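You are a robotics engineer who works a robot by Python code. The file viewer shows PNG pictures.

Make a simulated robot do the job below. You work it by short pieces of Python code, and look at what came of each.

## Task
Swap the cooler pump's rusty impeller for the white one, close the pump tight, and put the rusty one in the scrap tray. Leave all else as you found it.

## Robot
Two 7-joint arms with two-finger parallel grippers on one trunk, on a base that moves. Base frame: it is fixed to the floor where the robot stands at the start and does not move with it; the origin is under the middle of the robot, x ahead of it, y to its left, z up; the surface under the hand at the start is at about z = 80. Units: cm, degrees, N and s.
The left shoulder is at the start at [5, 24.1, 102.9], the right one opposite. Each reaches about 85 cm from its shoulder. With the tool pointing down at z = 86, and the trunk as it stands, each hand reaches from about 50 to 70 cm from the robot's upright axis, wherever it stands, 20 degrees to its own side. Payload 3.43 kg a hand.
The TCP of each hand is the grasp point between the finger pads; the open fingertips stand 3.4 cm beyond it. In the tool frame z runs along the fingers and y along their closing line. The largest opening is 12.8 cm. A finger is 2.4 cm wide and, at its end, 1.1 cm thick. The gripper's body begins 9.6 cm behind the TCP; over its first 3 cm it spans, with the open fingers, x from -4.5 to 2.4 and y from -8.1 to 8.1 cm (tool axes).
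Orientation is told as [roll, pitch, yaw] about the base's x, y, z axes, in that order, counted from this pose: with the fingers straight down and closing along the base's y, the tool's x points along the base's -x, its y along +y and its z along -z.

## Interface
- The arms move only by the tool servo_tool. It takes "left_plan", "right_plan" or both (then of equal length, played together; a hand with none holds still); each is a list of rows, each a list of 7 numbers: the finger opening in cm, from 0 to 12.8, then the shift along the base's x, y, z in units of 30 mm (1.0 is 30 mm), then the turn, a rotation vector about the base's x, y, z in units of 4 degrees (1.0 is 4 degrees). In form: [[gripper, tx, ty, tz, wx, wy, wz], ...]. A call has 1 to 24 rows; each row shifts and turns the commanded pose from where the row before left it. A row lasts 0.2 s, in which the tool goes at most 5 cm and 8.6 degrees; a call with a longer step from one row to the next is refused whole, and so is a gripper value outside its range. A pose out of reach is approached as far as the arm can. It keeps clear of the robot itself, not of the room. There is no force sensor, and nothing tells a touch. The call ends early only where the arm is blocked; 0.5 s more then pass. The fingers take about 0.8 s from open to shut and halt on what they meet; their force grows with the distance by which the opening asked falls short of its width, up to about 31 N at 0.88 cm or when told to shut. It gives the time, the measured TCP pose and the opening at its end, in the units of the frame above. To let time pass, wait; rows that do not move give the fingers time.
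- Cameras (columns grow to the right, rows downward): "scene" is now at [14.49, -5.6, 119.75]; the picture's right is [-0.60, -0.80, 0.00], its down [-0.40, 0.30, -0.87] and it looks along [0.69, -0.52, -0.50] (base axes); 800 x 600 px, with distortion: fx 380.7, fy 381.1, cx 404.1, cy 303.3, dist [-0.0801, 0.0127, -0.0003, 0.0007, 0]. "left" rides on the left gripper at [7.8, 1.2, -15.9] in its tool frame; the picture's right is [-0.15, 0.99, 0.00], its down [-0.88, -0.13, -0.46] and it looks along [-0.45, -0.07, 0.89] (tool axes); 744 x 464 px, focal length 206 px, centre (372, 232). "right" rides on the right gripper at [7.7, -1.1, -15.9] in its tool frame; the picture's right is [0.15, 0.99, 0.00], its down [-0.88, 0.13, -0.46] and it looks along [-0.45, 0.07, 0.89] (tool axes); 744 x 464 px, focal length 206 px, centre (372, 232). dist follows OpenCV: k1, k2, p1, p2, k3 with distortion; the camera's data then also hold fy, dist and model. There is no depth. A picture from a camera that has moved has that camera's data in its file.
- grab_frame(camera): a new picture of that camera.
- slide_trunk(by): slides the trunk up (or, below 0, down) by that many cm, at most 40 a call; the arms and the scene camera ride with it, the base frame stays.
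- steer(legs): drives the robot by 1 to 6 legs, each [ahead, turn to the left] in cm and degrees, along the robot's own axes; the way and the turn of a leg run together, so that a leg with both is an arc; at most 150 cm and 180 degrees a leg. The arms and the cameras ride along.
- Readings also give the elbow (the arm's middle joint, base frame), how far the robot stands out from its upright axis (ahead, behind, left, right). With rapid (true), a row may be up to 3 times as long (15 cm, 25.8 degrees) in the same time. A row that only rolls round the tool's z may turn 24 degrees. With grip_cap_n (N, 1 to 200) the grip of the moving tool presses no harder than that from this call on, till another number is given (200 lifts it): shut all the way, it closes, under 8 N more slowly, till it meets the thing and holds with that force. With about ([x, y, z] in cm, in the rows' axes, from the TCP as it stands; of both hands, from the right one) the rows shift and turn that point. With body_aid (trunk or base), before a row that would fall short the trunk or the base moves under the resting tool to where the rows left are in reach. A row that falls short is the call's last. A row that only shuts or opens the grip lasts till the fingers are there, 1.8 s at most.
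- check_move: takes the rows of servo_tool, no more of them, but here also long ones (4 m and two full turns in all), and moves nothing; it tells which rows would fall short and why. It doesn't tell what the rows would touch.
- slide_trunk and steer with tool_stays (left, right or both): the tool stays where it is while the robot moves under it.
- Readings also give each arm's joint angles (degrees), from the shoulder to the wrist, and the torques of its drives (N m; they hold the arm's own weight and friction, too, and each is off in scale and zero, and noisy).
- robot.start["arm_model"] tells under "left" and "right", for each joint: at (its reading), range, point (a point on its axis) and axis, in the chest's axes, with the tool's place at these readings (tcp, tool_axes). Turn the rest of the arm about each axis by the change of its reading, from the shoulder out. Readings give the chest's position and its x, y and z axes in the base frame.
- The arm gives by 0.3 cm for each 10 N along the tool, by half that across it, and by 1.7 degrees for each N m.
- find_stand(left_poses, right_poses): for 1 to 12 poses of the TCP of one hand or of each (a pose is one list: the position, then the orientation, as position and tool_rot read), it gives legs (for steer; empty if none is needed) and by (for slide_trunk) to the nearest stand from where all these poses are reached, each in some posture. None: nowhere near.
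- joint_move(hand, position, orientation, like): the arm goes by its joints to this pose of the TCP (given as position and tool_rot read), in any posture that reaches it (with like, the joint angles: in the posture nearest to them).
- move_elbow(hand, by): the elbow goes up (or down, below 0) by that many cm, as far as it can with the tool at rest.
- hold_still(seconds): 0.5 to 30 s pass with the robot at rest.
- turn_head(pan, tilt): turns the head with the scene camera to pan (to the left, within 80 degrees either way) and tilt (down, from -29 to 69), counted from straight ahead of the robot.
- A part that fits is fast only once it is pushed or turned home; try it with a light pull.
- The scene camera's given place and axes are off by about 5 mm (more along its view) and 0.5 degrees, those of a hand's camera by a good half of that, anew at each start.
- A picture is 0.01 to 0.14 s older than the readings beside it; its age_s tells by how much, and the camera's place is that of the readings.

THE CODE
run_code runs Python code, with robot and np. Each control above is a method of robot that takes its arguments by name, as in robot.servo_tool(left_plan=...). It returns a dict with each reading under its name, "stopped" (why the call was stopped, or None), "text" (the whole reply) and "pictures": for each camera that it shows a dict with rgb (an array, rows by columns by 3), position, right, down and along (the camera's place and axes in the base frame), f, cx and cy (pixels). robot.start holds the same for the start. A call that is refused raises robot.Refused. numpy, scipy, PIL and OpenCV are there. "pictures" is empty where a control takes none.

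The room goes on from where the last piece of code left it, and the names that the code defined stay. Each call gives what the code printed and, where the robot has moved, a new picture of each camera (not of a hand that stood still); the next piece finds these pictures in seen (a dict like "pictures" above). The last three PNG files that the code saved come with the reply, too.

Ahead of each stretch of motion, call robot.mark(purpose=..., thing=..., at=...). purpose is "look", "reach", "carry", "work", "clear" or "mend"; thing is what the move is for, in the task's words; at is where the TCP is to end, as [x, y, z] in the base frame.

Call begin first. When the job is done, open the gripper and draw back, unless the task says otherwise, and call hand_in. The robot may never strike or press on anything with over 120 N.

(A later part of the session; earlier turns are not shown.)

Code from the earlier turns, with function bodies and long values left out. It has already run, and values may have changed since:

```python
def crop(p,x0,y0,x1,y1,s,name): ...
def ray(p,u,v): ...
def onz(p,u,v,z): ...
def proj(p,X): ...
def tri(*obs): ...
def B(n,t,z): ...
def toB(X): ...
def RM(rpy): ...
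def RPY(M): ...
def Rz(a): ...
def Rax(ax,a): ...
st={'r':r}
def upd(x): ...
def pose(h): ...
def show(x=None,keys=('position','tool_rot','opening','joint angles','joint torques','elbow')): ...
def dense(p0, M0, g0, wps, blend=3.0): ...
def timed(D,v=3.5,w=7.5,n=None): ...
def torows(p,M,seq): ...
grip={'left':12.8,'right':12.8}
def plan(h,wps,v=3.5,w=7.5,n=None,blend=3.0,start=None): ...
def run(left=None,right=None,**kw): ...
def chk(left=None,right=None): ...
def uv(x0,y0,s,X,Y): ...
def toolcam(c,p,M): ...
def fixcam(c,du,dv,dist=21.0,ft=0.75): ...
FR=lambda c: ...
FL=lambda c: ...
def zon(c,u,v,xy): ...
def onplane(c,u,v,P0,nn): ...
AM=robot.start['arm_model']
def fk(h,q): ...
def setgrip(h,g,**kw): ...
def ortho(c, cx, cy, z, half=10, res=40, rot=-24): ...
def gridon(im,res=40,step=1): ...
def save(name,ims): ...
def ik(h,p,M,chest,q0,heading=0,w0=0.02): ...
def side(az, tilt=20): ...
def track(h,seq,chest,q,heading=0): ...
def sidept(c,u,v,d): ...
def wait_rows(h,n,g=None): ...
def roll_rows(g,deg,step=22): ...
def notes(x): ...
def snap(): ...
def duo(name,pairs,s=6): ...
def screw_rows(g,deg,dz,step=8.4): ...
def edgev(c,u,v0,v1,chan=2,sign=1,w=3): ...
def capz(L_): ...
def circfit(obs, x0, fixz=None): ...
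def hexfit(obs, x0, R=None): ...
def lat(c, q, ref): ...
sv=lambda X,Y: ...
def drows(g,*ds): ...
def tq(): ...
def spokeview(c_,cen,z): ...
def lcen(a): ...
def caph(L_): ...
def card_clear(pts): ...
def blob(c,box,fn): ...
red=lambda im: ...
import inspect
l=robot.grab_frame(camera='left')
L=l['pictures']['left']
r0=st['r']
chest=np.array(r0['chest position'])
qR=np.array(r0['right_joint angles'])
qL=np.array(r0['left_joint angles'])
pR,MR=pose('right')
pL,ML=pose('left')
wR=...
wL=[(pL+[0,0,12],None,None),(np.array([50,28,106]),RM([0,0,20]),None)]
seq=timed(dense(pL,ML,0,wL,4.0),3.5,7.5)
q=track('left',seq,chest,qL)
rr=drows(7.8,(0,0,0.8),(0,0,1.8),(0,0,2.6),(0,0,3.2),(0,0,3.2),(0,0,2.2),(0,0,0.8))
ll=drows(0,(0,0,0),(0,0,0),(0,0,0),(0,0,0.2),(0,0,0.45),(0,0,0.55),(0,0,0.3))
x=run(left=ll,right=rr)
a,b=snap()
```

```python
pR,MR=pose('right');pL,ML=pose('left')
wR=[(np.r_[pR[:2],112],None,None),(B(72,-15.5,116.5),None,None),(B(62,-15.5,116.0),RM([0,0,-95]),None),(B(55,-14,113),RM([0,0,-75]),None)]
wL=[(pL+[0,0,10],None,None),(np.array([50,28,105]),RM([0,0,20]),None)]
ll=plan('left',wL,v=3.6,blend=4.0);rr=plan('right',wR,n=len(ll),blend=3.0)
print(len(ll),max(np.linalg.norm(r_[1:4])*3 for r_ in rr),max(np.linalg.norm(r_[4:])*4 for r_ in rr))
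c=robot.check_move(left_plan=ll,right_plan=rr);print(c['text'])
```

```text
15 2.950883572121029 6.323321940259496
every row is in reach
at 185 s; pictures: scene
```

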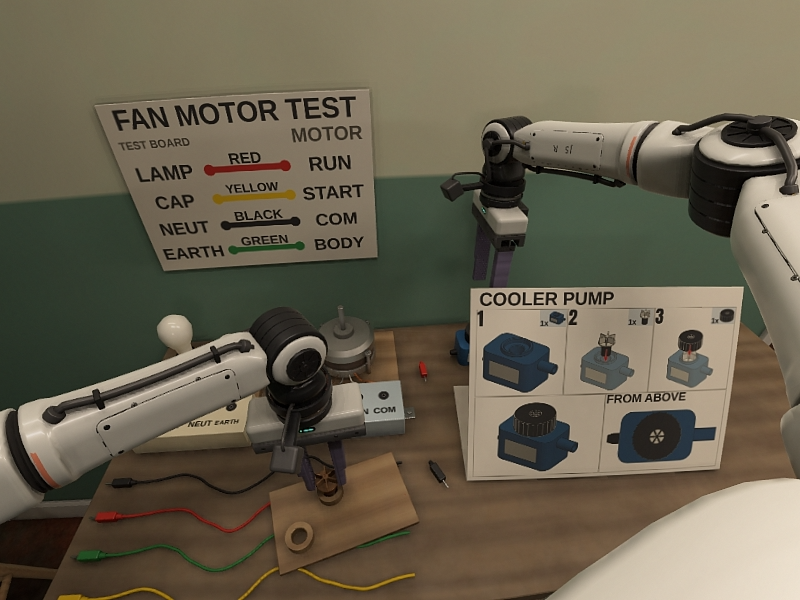

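```python
robot.mark(purpose='carry',thing='rusty impeller',at=[50,28,105])
x=run(left=ll,right=rr);show(x);print(x['stands out'])
a,b=snap()
crop(b,335,170,405,240,10,'a.png')
```

```text
t 188.5 stopped None | base [10.42, -0.03, -0.0] chest [10.22, 0.09, 122.46]
  left position=[49.99, 27.95, 104.94] tool_rot=[-0.1, 0.1, 19.7] opening=3.15 joint angles=[91.2, 62.8, -79.7, 116.3, 95.8, -99.9, 73.9] joint torques=[9.77, -0.91, 6.61, -0.38, -0.06, -0.22, 0.05] elbow=[30.96, 50.81, 123.17] B [ 34.3   45.87 104.94]
  right position=[44.78, -35.21, 113.0] tool_rot=[0.0, -0.2, -75.0] opening=7.77 joint angles=[137.0, 75.1, -114.3, 118.6, -69.8, 103.3, -61.8] joint torques=[6.36, -5.9, 4.72, -2.3, 0.09, 0.07, 0.02] elbow=[22.3, -53.58, 129.2] B [ 55.23 -13.95 113.  ]
[44.6, 28.0, 57.3, 60.2]
at 188 s; pictures: scene, right, left, a.png
```

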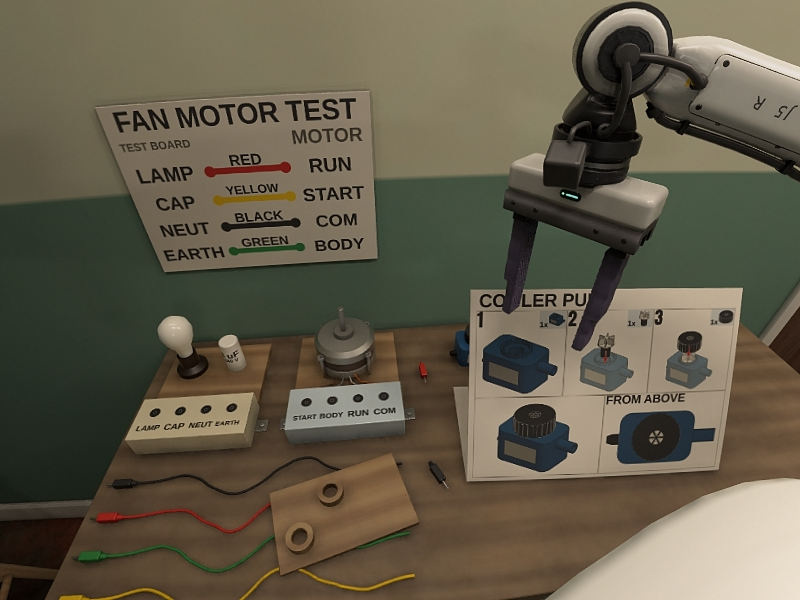

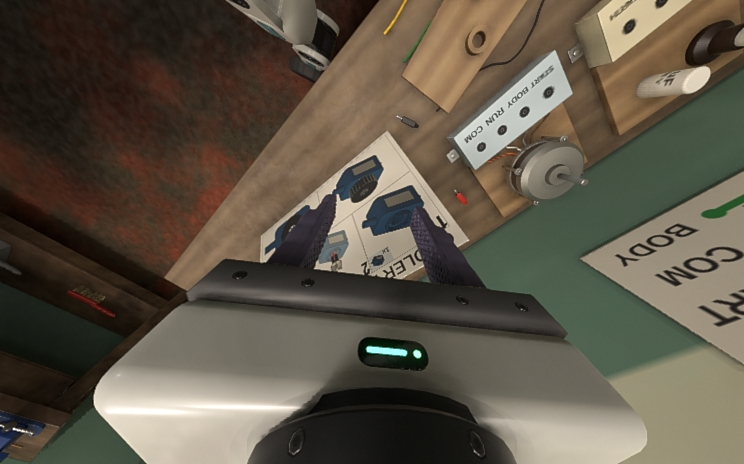

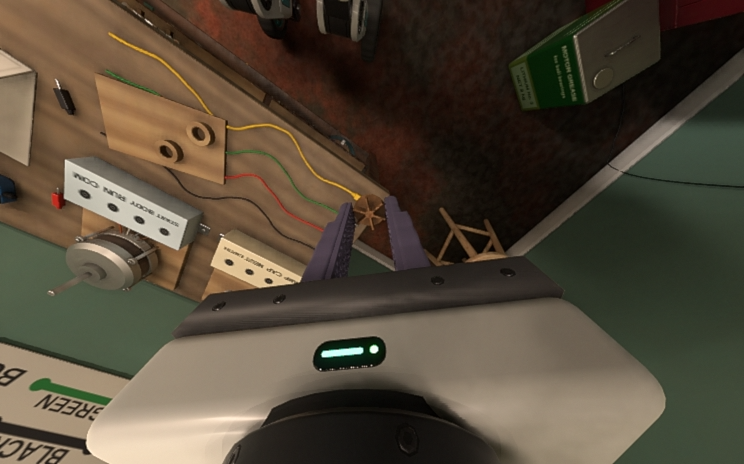

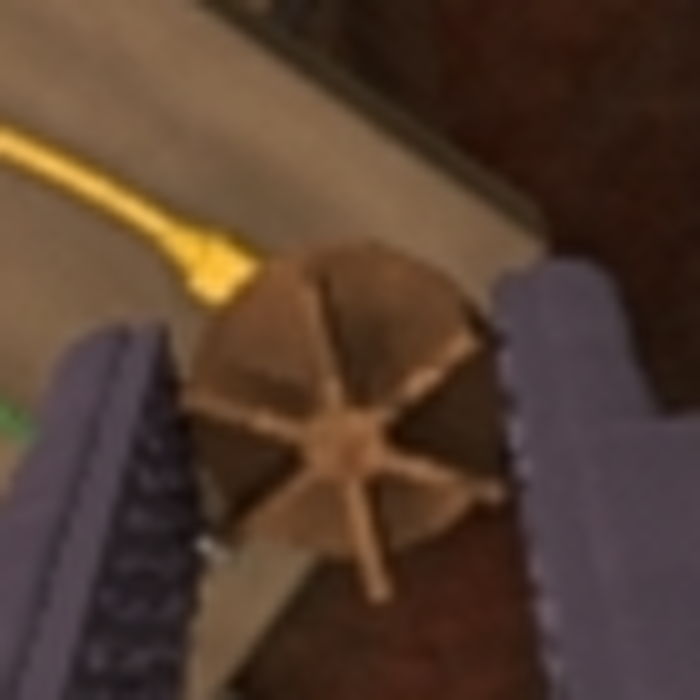

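```python
Ra=seen['right'];S=seen['scene']
crop(Ra,0,100,300,464,4,'a.png')
for u,v in [(0,205),(30,225),(80,250),(140,277),(160,286),(0,228)]:
    print(u,v,toB(onz(Ra,u,v,0)).round(0))
print('bench corner',toB(onz(Ra,165,277,80.1)).round(1))
crop(S,680,200,800,480,4,'b.png')
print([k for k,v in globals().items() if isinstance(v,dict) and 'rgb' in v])
```

```text
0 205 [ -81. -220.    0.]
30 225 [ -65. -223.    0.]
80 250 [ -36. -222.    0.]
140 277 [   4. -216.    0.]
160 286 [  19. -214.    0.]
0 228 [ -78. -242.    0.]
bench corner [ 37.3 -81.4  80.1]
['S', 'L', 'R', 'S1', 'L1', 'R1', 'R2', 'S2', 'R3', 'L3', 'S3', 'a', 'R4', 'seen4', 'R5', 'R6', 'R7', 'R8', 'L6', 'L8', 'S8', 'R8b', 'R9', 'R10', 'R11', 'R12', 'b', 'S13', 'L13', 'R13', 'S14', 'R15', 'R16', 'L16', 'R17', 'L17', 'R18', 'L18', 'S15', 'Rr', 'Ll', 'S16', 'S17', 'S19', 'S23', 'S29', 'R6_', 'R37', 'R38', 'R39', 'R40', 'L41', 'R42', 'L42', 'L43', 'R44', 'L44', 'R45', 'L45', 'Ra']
at 188 s; pictures: a.png, b.png
```

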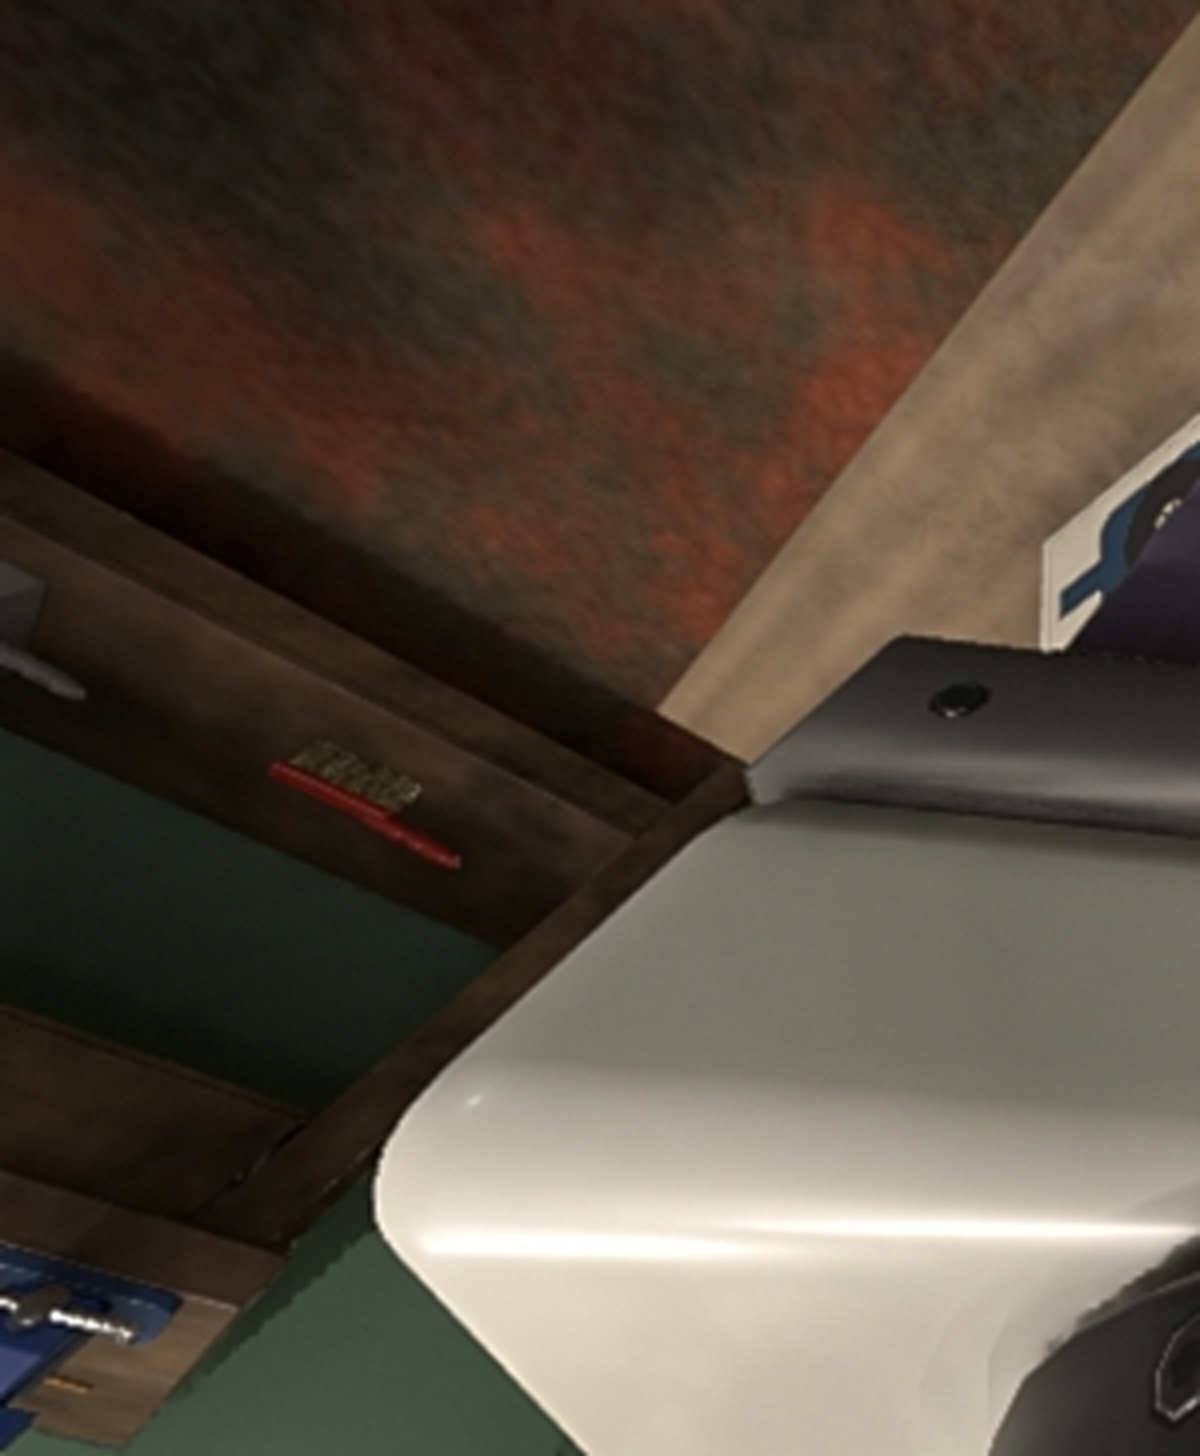

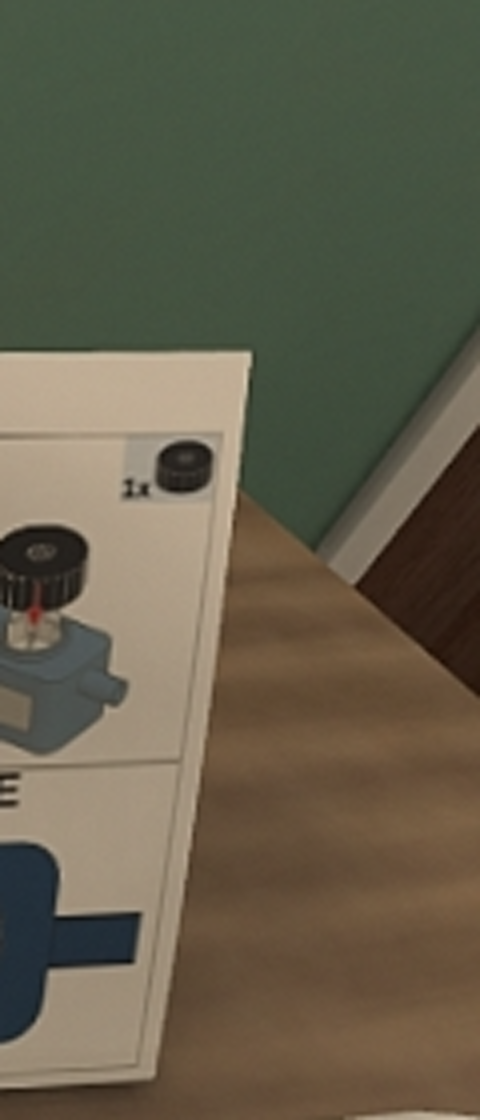

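```python
qL=np.array(st['r']['left_joint angles'])
pL,ML=pose('left');base0=np.array([10.42,-0.03,0])
for n0,t0,hd in [(4,-45,-114),(4,-52,-114),(4,-58,-114),(6,-58,-114),(4,-64,-114),(6,-58,-104)]:
    ch=B(n0,t0,122.4)
    p0=Rz(hd)@(pL-base0)+B(n0,t0,0);M0=Rz(hd)@ML
    for yaw in (-24,-50):
        seq=timed(dense(p0,M0,0,[(B(79,-56,99),RM([0,0,yaw]),None),(B(79,-56,87.5),None,None)],3),4,7.5)
        q=qL.copy();mc=[99,99];mm=99;me=0
        for p_,M_,g in seq:
            q,e,m,pts=ik('left',p_,M_,ch,q,hd);cc=card_clear(pts);mc=np.minimum(mc,cc);mm=min(mm,m);me=max(me,e)
        print(n0,t0,hd,yaw,'q',q.round(0),'err',round(me,2),'margin',round(mm),'clear',mc,'elbow',toB(pts[3]).round(0),'start',toB(p0).round(0))
```

```text
4 -45 -114 -24 q [  96.  116. -114.   69.   94.  -72.   43.] err 0.0 margin 15 clear [15.9 10.3] elbow [ 57. -38. 120.] start [ 32. -85. 105.]
4 -45 -114 -50 q [  96.  116. -114.   69.   94.  -72.   17.] err 0.0 margin 15 clear [15.8 10.3] elbow [ 57. -38. 120.] start [ 32. -85. 105.]
4 -52 -114 -24 q [ 100.  126. -112.   70.   89.  -75.   36.] err 0.0 margin 15 clear [15.7  9.1] elbow [ 54. -41. 119.] start [ 32. -92. 105.]
4 -52 -114 -50 q [ 100.  126. -112.   70.   89.  -76.   10.] err 0.0 margin 15 clear [15.6  9. ] elbow [ 54. -41. 119.] start [ 32. -92. 105.]
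4 -58 -114 -24 q [ 103.  133. -109.   69.   85.  -78.   28.] err 0.0 margin 9 clear [16.   8.2] elbow [ 52. -44. 117.] start [ 32. -98. 105.]
4 -58 -114 -50 q [ 103.  133. -109.   69.   85.  -78.    2.] err 0.0 margin 9 clear [16.   8.2] elbow [ 52. -44. 117.] start [ 32. -98. 105.]
6 -58 -114 -24 q [ 102.  136. -108.   76.   84.  -78.   31.] err 0.0 margin 7 clear [15.5  8.2] elbow [ 53. -42. 117.] start [ 34. -98. 105.]
6 -58 -114 -50 q [ 102.  136. -108.   76.   84.  -78.    5.] err 0.0 margin 7 clear [15.5  8.2] elbow [ 53. -42. 117.] start [ 34. -98. 105.]
4 -64 -114 -24 q [ 104.  138. -106.   65.   83.  -80.   19.] err 0.0 margin 3 clear [16.4  8. ] elbow [ 50. -48. 117.] start [  32. -104.  105.]
4 -64 -114 -50 q [ 104.  138. -106.   65.   83.  -80.   -7.] err 0.0 margin 3 clear [16.4  8. ] elbow [ 50. -48. 117.] start [  32. -104.  105.]
6 -58 -104 -24 q [  95.  121. -112.   79.   91.  -72.   38.] err 0.0 margin 15 clear [16.4 10. ] elbow [ 55. -40. 120.] start [ 40. -92. 105.]
6 -58 -104 -50 q [  96.  121. -112.   79.   91.  -72.   12.] err 0.0 margin 15 clear [16.4 10. ] elbow [ 55. -40. 120.] start [ 40. -92. 105.]
at 188 s; pictures: none, as the robot has not moved
```

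```python
for n0,t0,hd in [(6,-62,-94),(6,-68,-94),(7,-66,-80),(7,-72,-80),(7,-72,-70),(7,-78,-80),(7,-78,-70),(7,-84,-80)]:
    ch=B(n0,t0,122.4)
    p0=Rz(hd)@(pL-base0)+B(n0,t0,0);M0=Rz(hd)@ML
    for yaw in (-24,):
        seq=timed(dense(p0,M0,0,[(B(79,-56,99),RM([0,0,yaw]),None),(B(79,-56,87.5),None,None)],3),4,7.5)
        q=qL.copy();mc=[99,99];mm=99;me=0
        for p_,M_,g in seq:
            q,e,m,pts=ik('left',p_,M_,ch,q,hd);cc=card_clear(pts);mc=np.minimum(mc,cc);mm=min(mm,m);me=max(me,e)
        print(n0,t0,hd,yaw,'q',q.round(0),'err',round(me,2),'margin',round(mm),'clear',mc,'elbow',toB(pts[3]).round(0),'start',toB(p0).round(0),len(seq))
def simlegs(legs,x=10.42,y=-0.03,h=0.0):
    for s_,a_ in legs:
        for i in range(200):
            hh=np.radians(h+a_/400);x+=s_/200*np.cos(hh);y+=s_/200*np.sin(hh);h+=a_/200
        print(toB([x,y,0]).round(1),round(h,1))
simlegs([[-10,-114],[62,0],[16,34]])
```

```text
6 -62 -94 -24 q [  87.  109. -110.   78.   96.  -68.   38.] err 0.0 margin 15 clear [16.7 10.9] elbow [ 56. -41. 122.] start [ 46. -90. 105.] 17
6 -68 -94 -24 q [  93.  116. -113.   76.   94.  -70.   30.] err 0.0 margin 15 clear [17.2 10.1] elbow [ 53. -44. 121.] start [ 46. -96. 105.] 18
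7 -66 -80 -24 q [ 76.  92. -98.  76.  96. -68.  39.] err 0.0 margin 15 clear [16.7 10.9] elbow [ 56. -40. 122.] start [ 52. -83. 105.] 15
7 -72 -80 -24 q [  79.   98. -103.   75.   98.  -67.   31.] err 0.0 margin 15 clear [17.  10.8] elbow [ 54. -43. 122.] start [ 52. -89. 105.] 16
7 -72 -70 -24 q [ 73.  82. -92.  69.  94. -72.  33.] err 0.0 margin 15 clear [17.2  9.9] elbow [ 54. -42. 120.] start [ 55. -81. 105.] 14
7 -78 -80 -24 q [  83.  103. -108.   71.  100.  -67.   22.] err 0.0 margin 15 clear [18.  10.8] elbow [ 52. -47. 122.] start [ 52. -95. 105.] 17
7 -78 -70 -24 q [ 73.  87. -95.  67.  98. -70.  25.] err 0.0 margin 15 clear [18.  10.1] elbow [ 52. -46. 121.] start [ 55. -87. 105.] 15
7 -84 -80 -24 q [  89.  106. -113.   64.  101.  -69.   12.] err 0.0 margin 15 clear [19.7 11.1] elbow [ 51. -52. 122.] start [  52. -101.  105.] 18
[2.5 8.8 0. ] -114.0
[  2.5 -53.2   0. ] -114.0
[  7.1 -68.3   0. ] -80.0
at 188 s; pictures: none, as the robot has not moved
```

```python
La=seen['left']
crop(La,180,0,460,200,4,'a.png');crop(Ra,200,0,400,130,5,'b.png')
for nm,c,pts_ in (('L',La,[(322,35),(360,38),(383,0),(365,42),(275,37),(250,10)]),('R',Ra,[(312,82),(290,65),(338,35),(300,40)])):
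    for u,v in pts_:
        o=[]
        for z in (5,15,25):
            P=onz(c,u,v,z)-base0;o.append((P[:2].round(0).tolist(),round(float(np.hypot(*P[:2])))))
        print(nm,u,v,o)
print(robot.start['text'])
```

```text
L 322 35 [([2.0, -2.0], 2), ([4.0, 1.0], 4), ([7.0, 3.0], 8)]
L 360 38 [([-0.0, 14.0], 14), ([2.0, 16.0], 16), ([5.0, 17.0], 17)]
L 383 0 [([-14.0, 22.0], 26), ([-10.0, 22.0], 24), ([-6.0, 22.0], 23)]
L 365 42 [([0.0, 17.0], 17), ([3.0, 18.0], 18), ([6.0, 18.0], 19)]
L 275 37 [([6.0, -21.0], 22), ([9.0, -17.0], 19), ([11.0, -13.0], 17)]
L 250 10 [([-0.0, -31.0], 31), ([3.0, -26.0], 26), ([5.0, -21.0], 22)]
R 312 82 [([-3.0, -22.0], 22), ([-0.0, -23.0], 23), ([2.0, -23.0], 23)]
R 290 65 [([-15.0, -20.0], 25), ([-11.0, -20.0], 23), ([-7.0, -21.0], 22)]
R 338 35 [([3.0, -1.0], 3), ([5.0, -3.0], 6), ([7.0, -5.0], 9)]
R 300 40 [([-12.0, -9.0], 15), ([-9.0, -11.0], 14), ([-5.0, -12.0], 13)]
time_s: 0.0
left_position: [43.96, -3.1, 100.49]
left_tool_rot: [0.0, 0.0, 0.1]
left_opening: 12.8
left_joint angles: [103.9, 0.4, -67.9, 70.9, 96.8, -115.2, 74.8]
left_joint torques: [13.2, 0.71, 6.16, -0.42, 0.02, -0.13, -0.01]
left_elbow: [34.88, 22.35, 111.22]
right_position: [34.03, -35.43, 97.5]
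right_tool_rot: [-0.1, 0.0, -0.1]
right_opening: 12.79
right_joint angles: [-5.9, 118.4, 26.1, 115.0, -56.4, 93.8, -145.8]
right_joint torques: [5.81, 7.44, 4.56, -3.45, -0.01, 0.07, 0.07]
right_elbow: [8.65, -50.82, 118.07]
trunk travel left (down, up): [-20.0, 20.1]
robot x, y, heading: [0.31, 0.11, -0.0]
stands out: [48.5, 28.0, 29.9, 58.4]
chest position: [0.0, 0.05, 102.84]
chest axes: [[1.0, 0.0, 0.0], [0.0, 1.0, 0.0], [0.0, 0.0, 1.0]]
head pan, tilt: [-36.8, 29.9]
at 188 s; pictures: a.png, b.png
```

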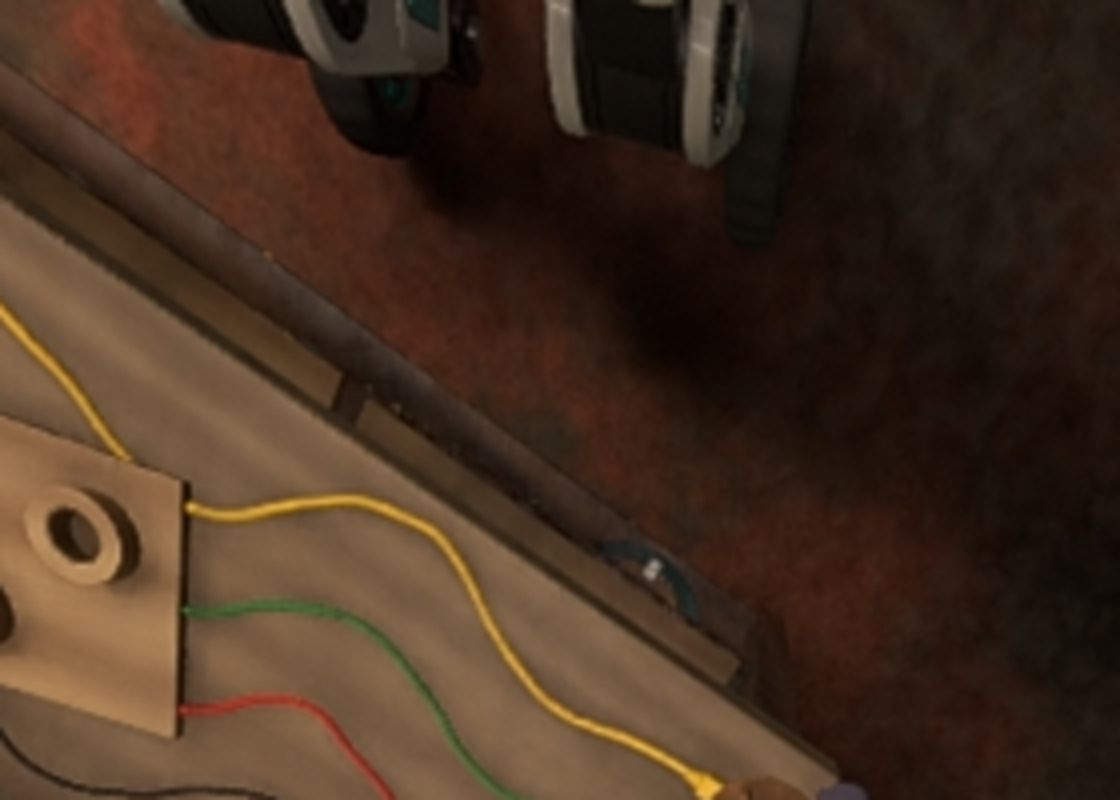

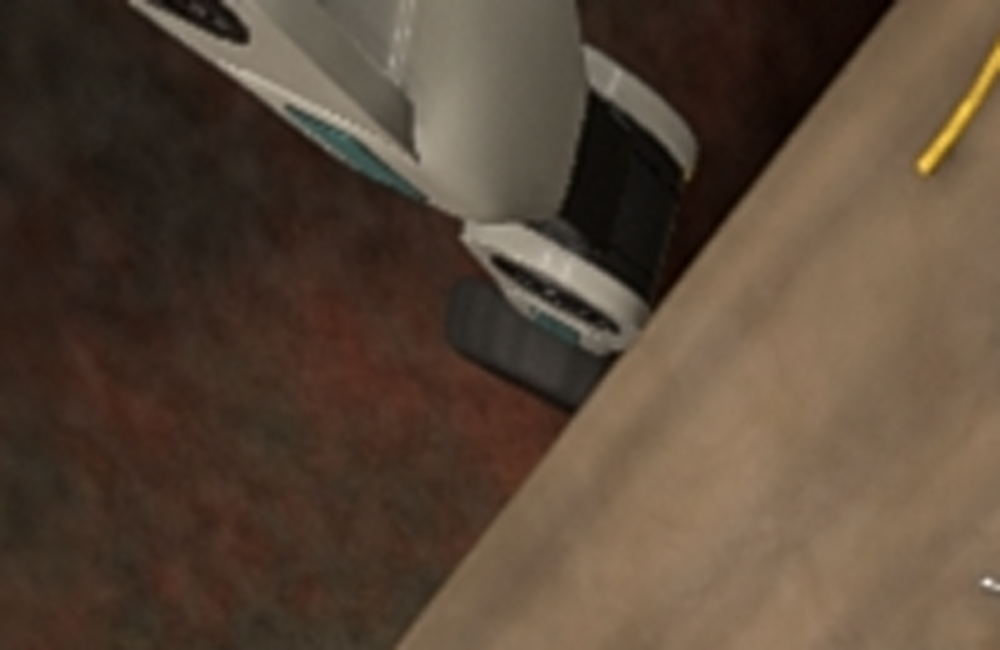

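```python
simlegs([[-9,-113],[53,0]])
robot.mark(purpose='carry',thing='rusty impeller',at=[float(v) for v in B(32.7,-84,105).round(1)])
x=upd(robot.steer(legs=[[-9,-113],[53,0]]));show(x);print(x['text'])
print(toB([*x['robot x, y, heading'][:2],0]))
```

```text
[3.1 8.3 0. ] -113.0
[  4.  -44.7   0. ] -113.0
t 196.4 stopped None | base [-13.14, -42.24, -111.6] chest [-13.13, -42.2, 122.47]
  left position=[-1.53, -89.38, 104.98] tool_rot=[0.0, 0.1, -91.8] opening=3.15 joint angles=[91.1, 62.7, -79.7, 116.3, 95.8, -100.0, 73.9] joint torques=[9.84, -1.02, 6.75, -0.55, 0.12, -0.19, -0.06] elbow=[26.58, -80.23, 123.17] B [ 34.96 -82.28 104.98]
  right position=[-58.44, -61.77, 112.85] tool_rot=[-0.1, 0.0, 173.6] opening=7.77 joint angles=[136.9, 75.1, -114.3, 118.5, -69.7, 103.4, -61.7] joint torques=[7.0, -5.38, 4.93, -2.15, 0.04, 0.05, 0.06] elbow=[-67.5, -34.14, 128.91] B [-28.26 -80.2  112.85]
time_s: 196.4
left_position: [-1.53, -89.38, 104.98]
left_tool_rot: [0.0, 0.1, -91.8]
left_opening: 3.15
left_joint angles: [91.1, 62.7, -79.7, 116.3, 95.8, -100.0, 73.9]
left_joint torques: [9.84, -1.02, 6.75, -0.55, 0.12, -0.19, -0.06]
left_elbow: [26.58, -80.23, 123.17]
right_position: [-58.44, -61.77, 112.85]
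right_tool_rot: [-0.1, 0.0, 173.6]
right_opening: 7.77
right_joint angles: [136.9, 75.1, -114.3, 118.5, -69.7, 103.4, -61.7]
right_joint torques: [7.0, -5.38, 4.93, -2.15, 0.04, 0.05, 0.06]
right_elbow: [-67.5, -34.14, 128.91]
trunk travel left (down, up): [-39.6, 0.5]
robot x, y, heading: [-13.14, -42.24, -111.6]
stands out: [44.7, 28.0, 57.3, 60.2]
chest position: [-13.13, -42.2, 122.47]
chest axes: [[-0.3649, -0.931, -0.0004], [0.931, -0.3649, 0.0], [-0.0001, -0.0004, 1.0]]
head pan, tilt: [-29.9, 38.0]
[  5.18 -43.93   0.  ]
at 196 s; pictures: scene, right, left
```

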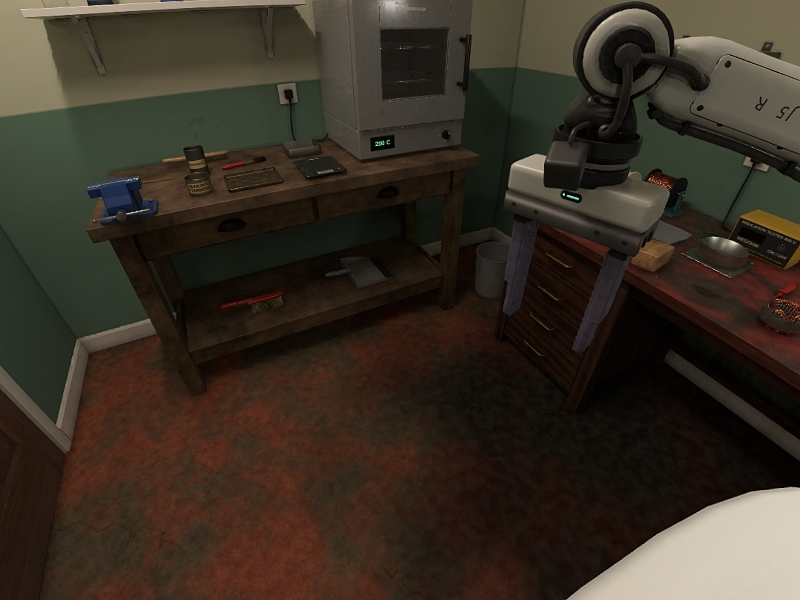

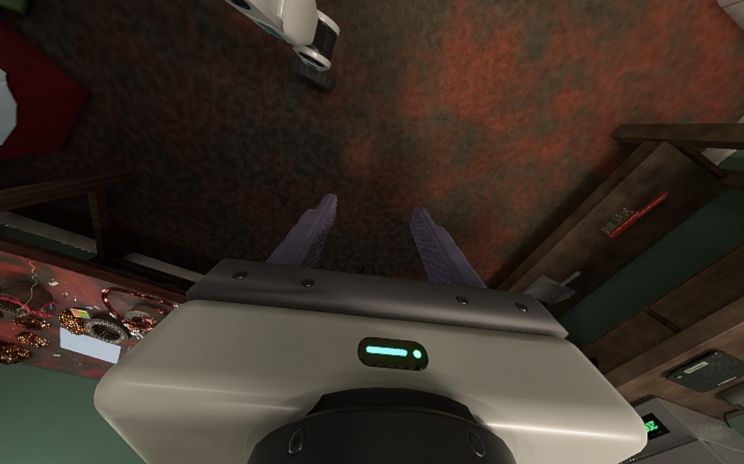

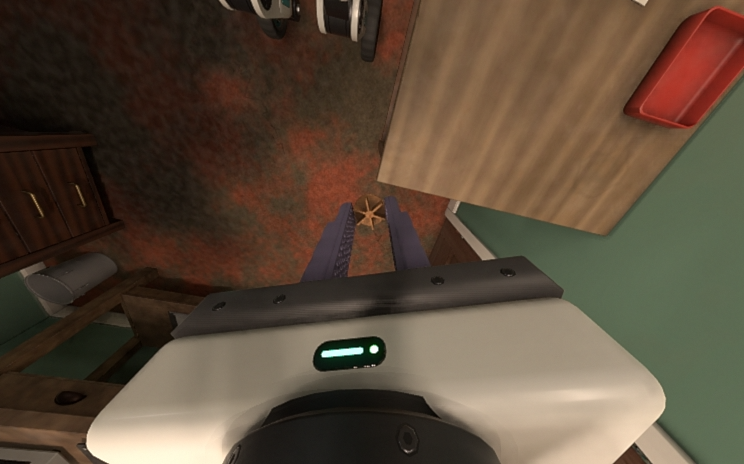

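```python
L50=seen['left'];S50=seen['scene']
crop(L50,604,0,744,140,7,'a.png');crop(S50,80,120,400,240,4,'b.png')
for u,v in [(625,113),(693,127),(688,17),(718,7),(744,15)]:
    print(u,v,[toB(onz(L50,u,v,z)).round(1) for z in (80.1,83)])
print('bench corners',toB(onz(L50,378,181,80.1)).round(1),toB(onz(L50,607,235,80.1)).round(1),'card corner',toB(onz(L50,645,5,80.1)).round(1))
# earlier pictures in which the tray shows
for k in ['S','S1','S2','S3','R1','R2','R3','R4','R5','R6','R7','R8','R9','R10','R11','R12','R13','R44','R45','L44','L45']:
    c=globals()[k]
    try:
        uv_=proj(c,B(79,-55,81));print(k,np.round(uv_),toB(c['position']).round(0))
    except Exception as e: print(k,e)
```

```text
625 113 [array([ 74.7, -62.1,  80.1]), array([ 71.8, -63. ,  83. ])]
693 127 [array([ 88. , -61. ,  80.1]), array([ 84.1, -61.9,  83. ])]
688 17 [array([ 74.2, -49.8,  80.1]), array([ 71.3, -51.5,  83. ])]
718 7 [array([ 77.4, -47.9,  80.1]), array([ 74.3, -49.8,  83. ])]
744 15 [array([ 81.9, -47.6,  80.1]), array([ 78.4, -49.6,  83. ])]
bench corners [ 36.6 -83.5  80.1] [ 89.2 -82.8  80.1] card corner [ 67.1 -50.2  80.1]
S [[649. 338.]] [ 25.   6. 138.]
S1 [[566. 358.]] [ 16.   1. 140.]
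S2 [[566. 359.]] [ 16.   1. 140.]
S3 [[607. 382.]] [ 26.   5. 140.]
R1 [[186. 198.]] [ 39. -23. 133.]
R2 [[396. 275.]] [ 66. -15. 132.]
R3 [[361. 282.]] [ 76. -11. 132.]
R4 [[343. 341.]] [ 78.  -8. 114.]
R5 [[338. 362.]] [ 78.  -8. 109.]
R6 [[335. 382.]] [ 78.  -8. 105.]
R7 [[335. 382.]] [ 78.  -8. 105.]
R8 [[338. 371.]] [ 78.  -7. 107.]
R9 [[336. 368.]] [ 78.  -8. 107.]
R10 [[331. 402.]] [ 78.  -8. 101.]
R11 [[331. 402.]] [ 78.  -8. 101.]
R12 [[332. 390.]] [ 78.  -8. 103.]
R13 [[462. 298.]] [ 41. -12. 131.]
R44 [[333. 402.]] [ 78.  -8. 101.]
R45 [[333. 402.]] [ 78.  -8. 101.]
L44 [[ -5. 361.]] [ 44.  14. 103.]
L45 [[ -7. 362.]] [ 44.  14. 103.]
at 196 s; pictures: a.png, b.png
```

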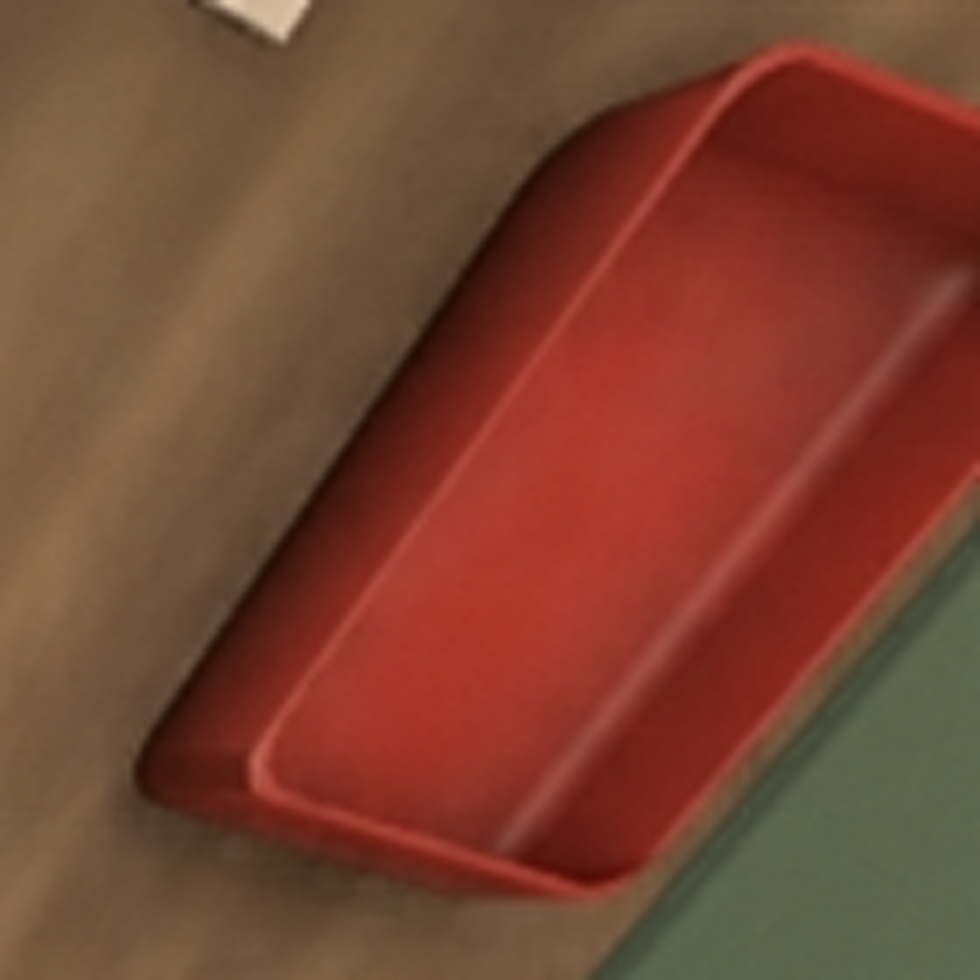

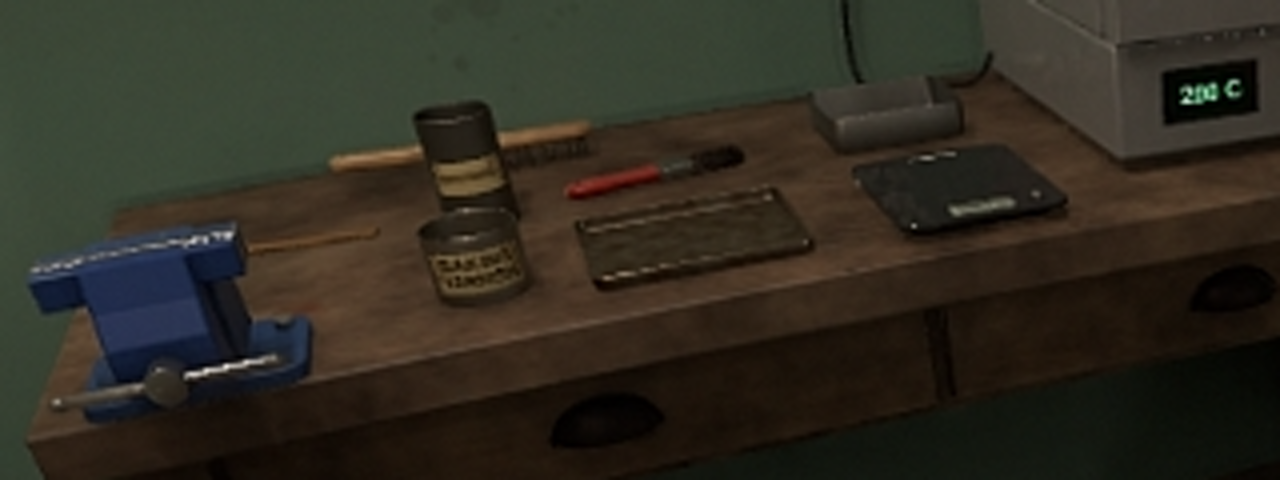

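```python
for z in (82,82.5,83,83.5): print(z,toB(onz(L50,640.5,110,z)).round(1),toB(onz(L50,693,124,z)).round(1))
pL,ML=pose('left');ch=np.array(st['r']['chest position']);hd=st['r']['robot x, y, heading'][2]
tgt=B(78.8,-56,96)
wL=[(B(60,-70,103),RM([0,0,-55]),None),(B(76.5,-57.8,100),RM([0,0,-27]),None),(tgt,RM([0,0,-24]),None)]
seq=timed(dense(pL,ML,0,wL,4.0),3.6,7.5);q=np.array(st['r']['left_joint angles'])
for p_,M_,g in seq:
    q,e,m,pts=ik('left',p_,M_,ch,q,hd);print(q.round(0),round(e,2),round(m),toB(p_).round(0),toB(pts[3]).round(0),card_clear(pts))
ll=plan('left',wL,v=3.6,blend=4.0)
c=robot.check_move(left_plan=ll);print(c['text'])
if 'every row is in reach' in c['text']:
    robot.mark(purpose='carry',thing='rusty impeller',at=[float(v) for v in tgt.round(1)])
    x=run(left=ll);show(x)
    pts=fk('left',np.array(x['left_joint angles']))[2]@Rz(hd).T+np.array(x['chest position']);print(card_clear(pts),toB(x['left_elbow']))
```

```text
82 [ 74.9 -61.7  82. ] [ 85.  -61.2  82. ]
82.5 [ 74.4 -61.9  82.5] [ 84.4 -61.4  82.5]
83 [ 73.8 -62.   83. ] [ 83.7 -61.6  83. ]
83.5 [ 73.3 -62.2  83.5] [ 83.  -61.8  83.5]
[  91.   66.  -80.  118.   96. -100.   74.] 0.0 15 [ 36. -82. 105.] [ 57. -61. 123.] [21.3, 21.3]
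[  91.   70.  -79.  119.   96. -100.   74.] 0.0 15 [ 38. -81. 105.] [ 59. -59. 123.] [19.7, 19.7]
[  90.   77.  -79.  120.   96. -100.   73.] 0.0 15 [ 42. -79. 104.] [ 60. -56. 123.] [18.0, 18.0]
[ 90.  83. -80. 120.  96. -99.  72.] 0.0 16 [ 45. -78. 104.] [ 60. -52. 123.] [17.0, 17.0]
[ 90.  89. -80. 120.  95. -99.  70.] 0.0 16 [ 48. -76. 104.] [ 61. -49. 123.] [16.7, 16.7]
[ 90.  94. -80. 119.  95. -98.  68.] 0.0 17 [ 51. -74. 104.] [ 60. -46. 123.] [16.7, 16.7]
[ 89.  99. -81. 117.  94. -98.  66.] 0.0 17 [ 54. -73. 103.] [ 60. -44. 123.] [16.8, 16.8]
[ 89. 103. -81. 114.  93. -97.  64.] 0.0 18 [ 57. -71. 103.] [ 60. -42. 123.] [16.9, 16.9]
[ 89. 106. -82. 111.  93. -97.  62.] 0.0 18 [ 60. -70. 103.] [ 59. -40. 123.] [17.1, 17.1]
[ 89. 110. -83. 108.  92. -96.  60.] 0.0 19 [ 63. -68. 102.] [ 59. -38. 123.] [17.4, 17.4]
[ 89. 113. -84. 104.  92. -95.  58.] 0.0 20 [ 66. -66. 102.] [ 58. -37. 123.] [17.6, 17.5]
[ 88. 115. -85. 100.  91. -94.  57.] 0.0 21 [ 69. -64. 101.] [ 58. -36. 123.] [17.8, 17.4]
[ 88. 116. -86.  95.  91. -93.  55.] 0.0 22 [ 71. -61. 101.] [ 58. -35. 123.] [17.9, 17.2]
[ 88. 117. -87.  89.  91. -92.  53.] 0.0 23 [ 74. -59. 100.] [ 57. -35. 123.] [18.0, 16.9]
[ 88. 117. -90.  83.  91. -89.  52.] 0.0 26 [ 77. -58.  99.] [ 57. -34. 123.] [17.9, 16.3]
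[ 89. 116. -93.  79.  91. -86.  50.] 0.0 29 [ 78. -56.  97.] [ 58. -35. 123.] [17.6, 15.5]
[ 89. 116. -95.  78.  92. -84.  49.] 0.0 31 [ 79. -56.  96.] [ 58. -35. 122.] [17.5, 15.1]
every row is in reach
t 200.2 stopped None | base [-13.15, -42.28, -111.6] chest [-13.08, -42.18, 122.64]
  left position=[49.28, -83.24, 95.89] tool_rot=[-0.1, 0.3, -23.9] opening=3.15 joint angles=[88.3, 115.6, -95.3, 77.1, 92.6, -83.6, 48.9] joint torques=[-0.09, 0.49, 7.33, 0.14, -0.05, -0.07, 0.03] elbow=[38.51, -55.38, 122.95] B [ 78.88 -56.    95.89]
  right position=[-58.44, -61.76, 112.86] tool_rot=[-0.1, 0.0, 173.6] opening=7.77 joint angles=[136.2, 75.3, -113.8, 118.7, -70.0, 103.3, -61.6] joint torques=[7.09, -5.94, 4.96, -2.04, 0.01, 0.05, 0.1] elbow=[-67.5, -34.14, 128.91] B [-28.27 -80.19 112.86]
[17.7, 15.3] [ 57.71 -34.93 122.95]
at 200 s; pictures: scene, left
```

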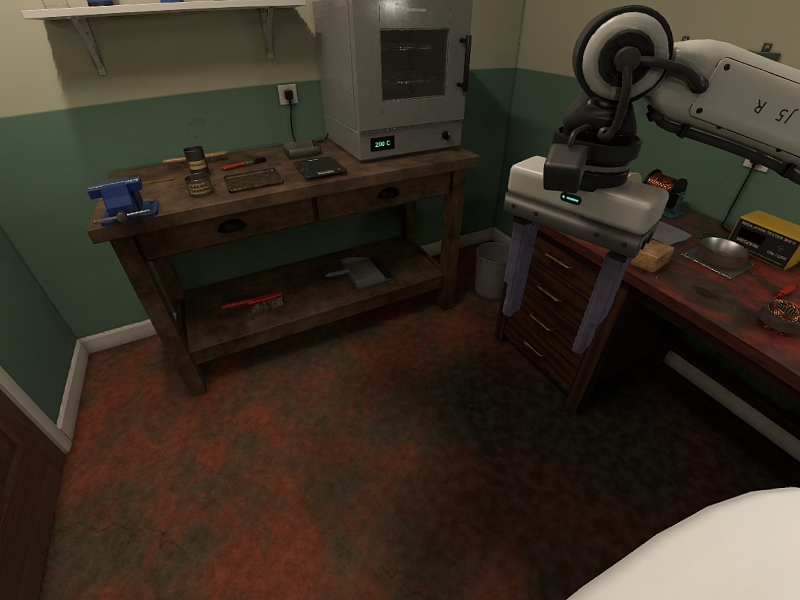

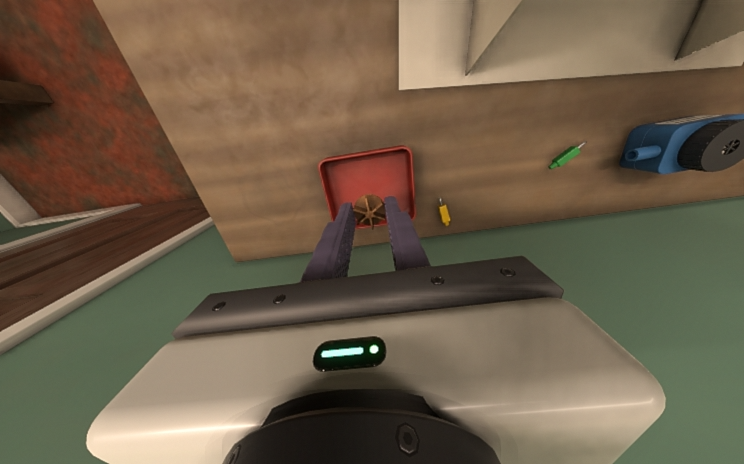

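```python
L51=seen['left']
crop(L51,300,130,440,250,8,'a.png');crop(L51,604,95,744,195,8,'b.png')
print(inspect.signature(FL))
try:
    C=FL(L51);C0=FL(L50)
except Exception as e:
    print(e);C=L51;C0=L50
for u,v in [(319.5,160),(411,145.5),(415,218),(335,229)]:
    print(u,v,toB(onz(C,u,v,82.6)).round(1))
print('rim near-right corner',tri((C0,640.5,112),(C,321,160)))
print('bench corner',toB(onz(C,236,261,80.1)).round(1),'card foot corner',toB(onz(C,399.5,89,80.3)).round(1))
print('yellow',toB(onz(C,445,215,80.5)).round(1),'green',toB(onz(C,566,156,80.5)).round(1))
```

```text
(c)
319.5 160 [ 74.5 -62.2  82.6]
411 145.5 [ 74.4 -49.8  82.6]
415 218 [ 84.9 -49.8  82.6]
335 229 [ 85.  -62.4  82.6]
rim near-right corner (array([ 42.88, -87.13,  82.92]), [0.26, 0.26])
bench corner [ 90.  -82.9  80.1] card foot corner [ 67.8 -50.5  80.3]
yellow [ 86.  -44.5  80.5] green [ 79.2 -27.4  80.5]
at 200 s; pictures: a.png, b.png
```

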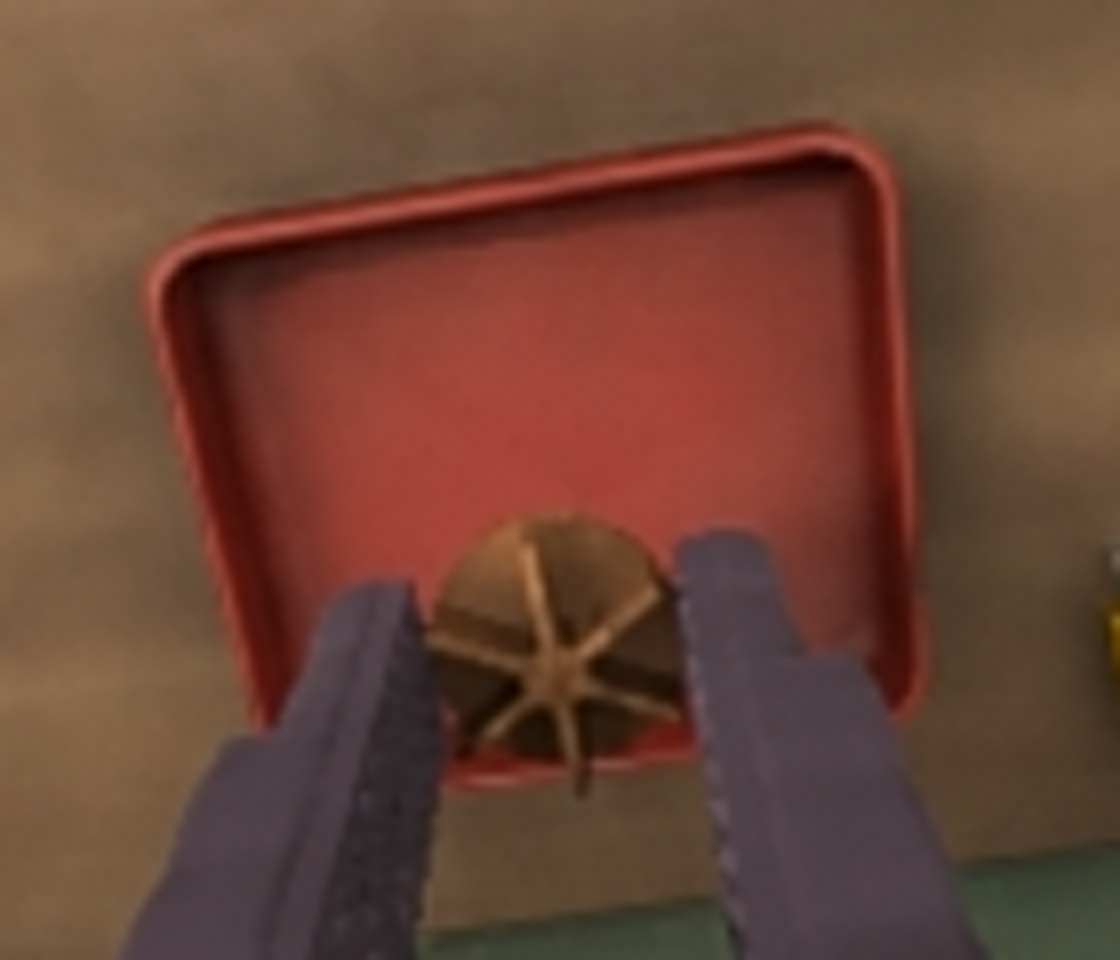

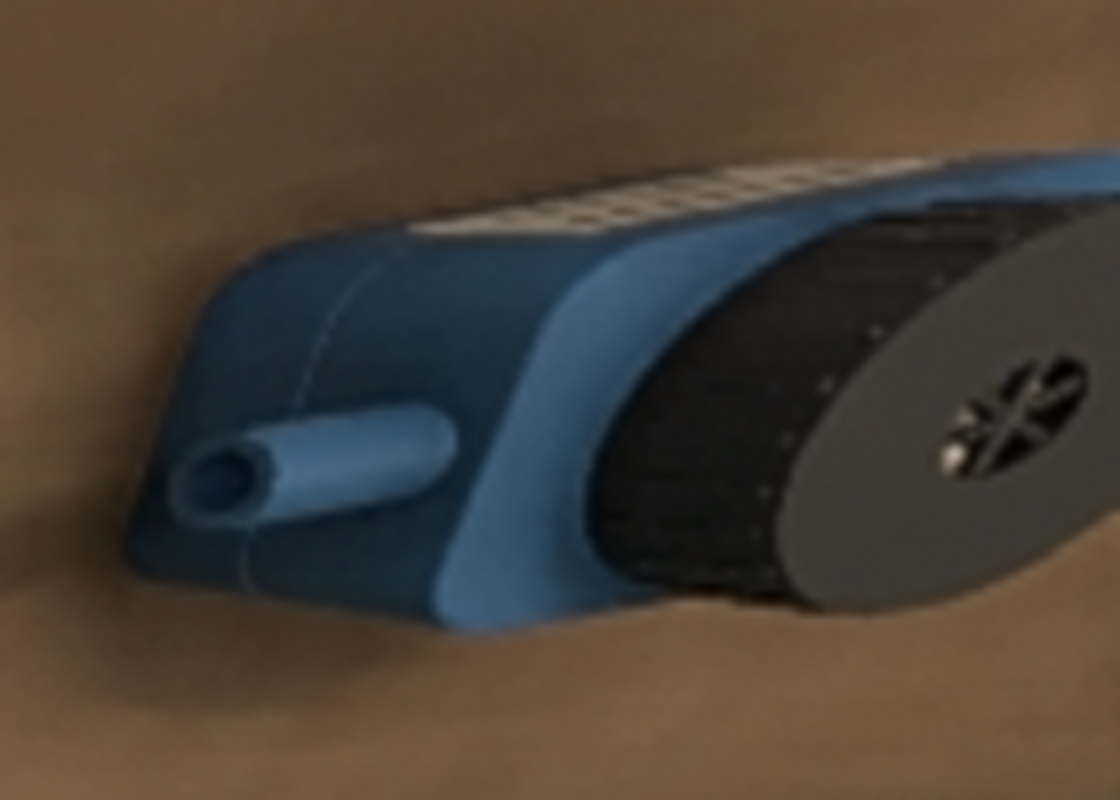

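```python
pL,ML=pose('left');tgt=B(79.4,-56.0,87.1)
robot.mark(purpose='carry',thing='rusty impeller',at=[float(v) for v in tgt.round(1)])
d=tgt-pL;fr=np.array([0.12,0.24,0.26,0.2,0.11,0.05,0.02])
ll=drows(0,*[d*f for f in fr])
x=run(left=ll);show(x)
pts=fk('left',np.array(x['left_joint angles']))[2]@Rz(hd).T+np.array(x['chest position']);print(card_clear(pts),toB(x['left_elbow']))
b=robot.grab_frame(camera='left')['pictures']['left'];crop(b,290,110,450,260,6,'a.png')
```

```text
t 201.8 stopped None | base [-13.15, -42.27, -111.6] chest [-13.03, -42.15, 122.23]
  left position=[49.65, -83.48, 87.09] tool_rot=[-0.1, 0.3, -23.9] opening=3.15 joint angles=[90.0, 111.0, -112.8, 71.6, 97.8, -68.6, 46.7] joint torques=[0.68, -0.66, 6.62, -0.86, 0.01, -0.11, 0.04] elbow=[38.42, -57.74, 121.56] B [ 79.31 -56.07  87.09]
  right position=[-58.44, -61.76, 112.87] tool_rot=[-0.1, 0.0, 173.6] opening=7.77 joint angles=[136.6, 75.0, -113.6, 118.4, -69.6, 103.7, -61.6] joint torques=[6.52, -5.15, 4.93, -2.09, 0.02, 0.05, 0.08] elbow=[-67.07, -34.02, 129.05] B [-28.27 -80.19 112.87]
[16.1, 11.1] [ 58.58 -37.12 121.56]
at 202 s; pictures: scene, left, a.png
```

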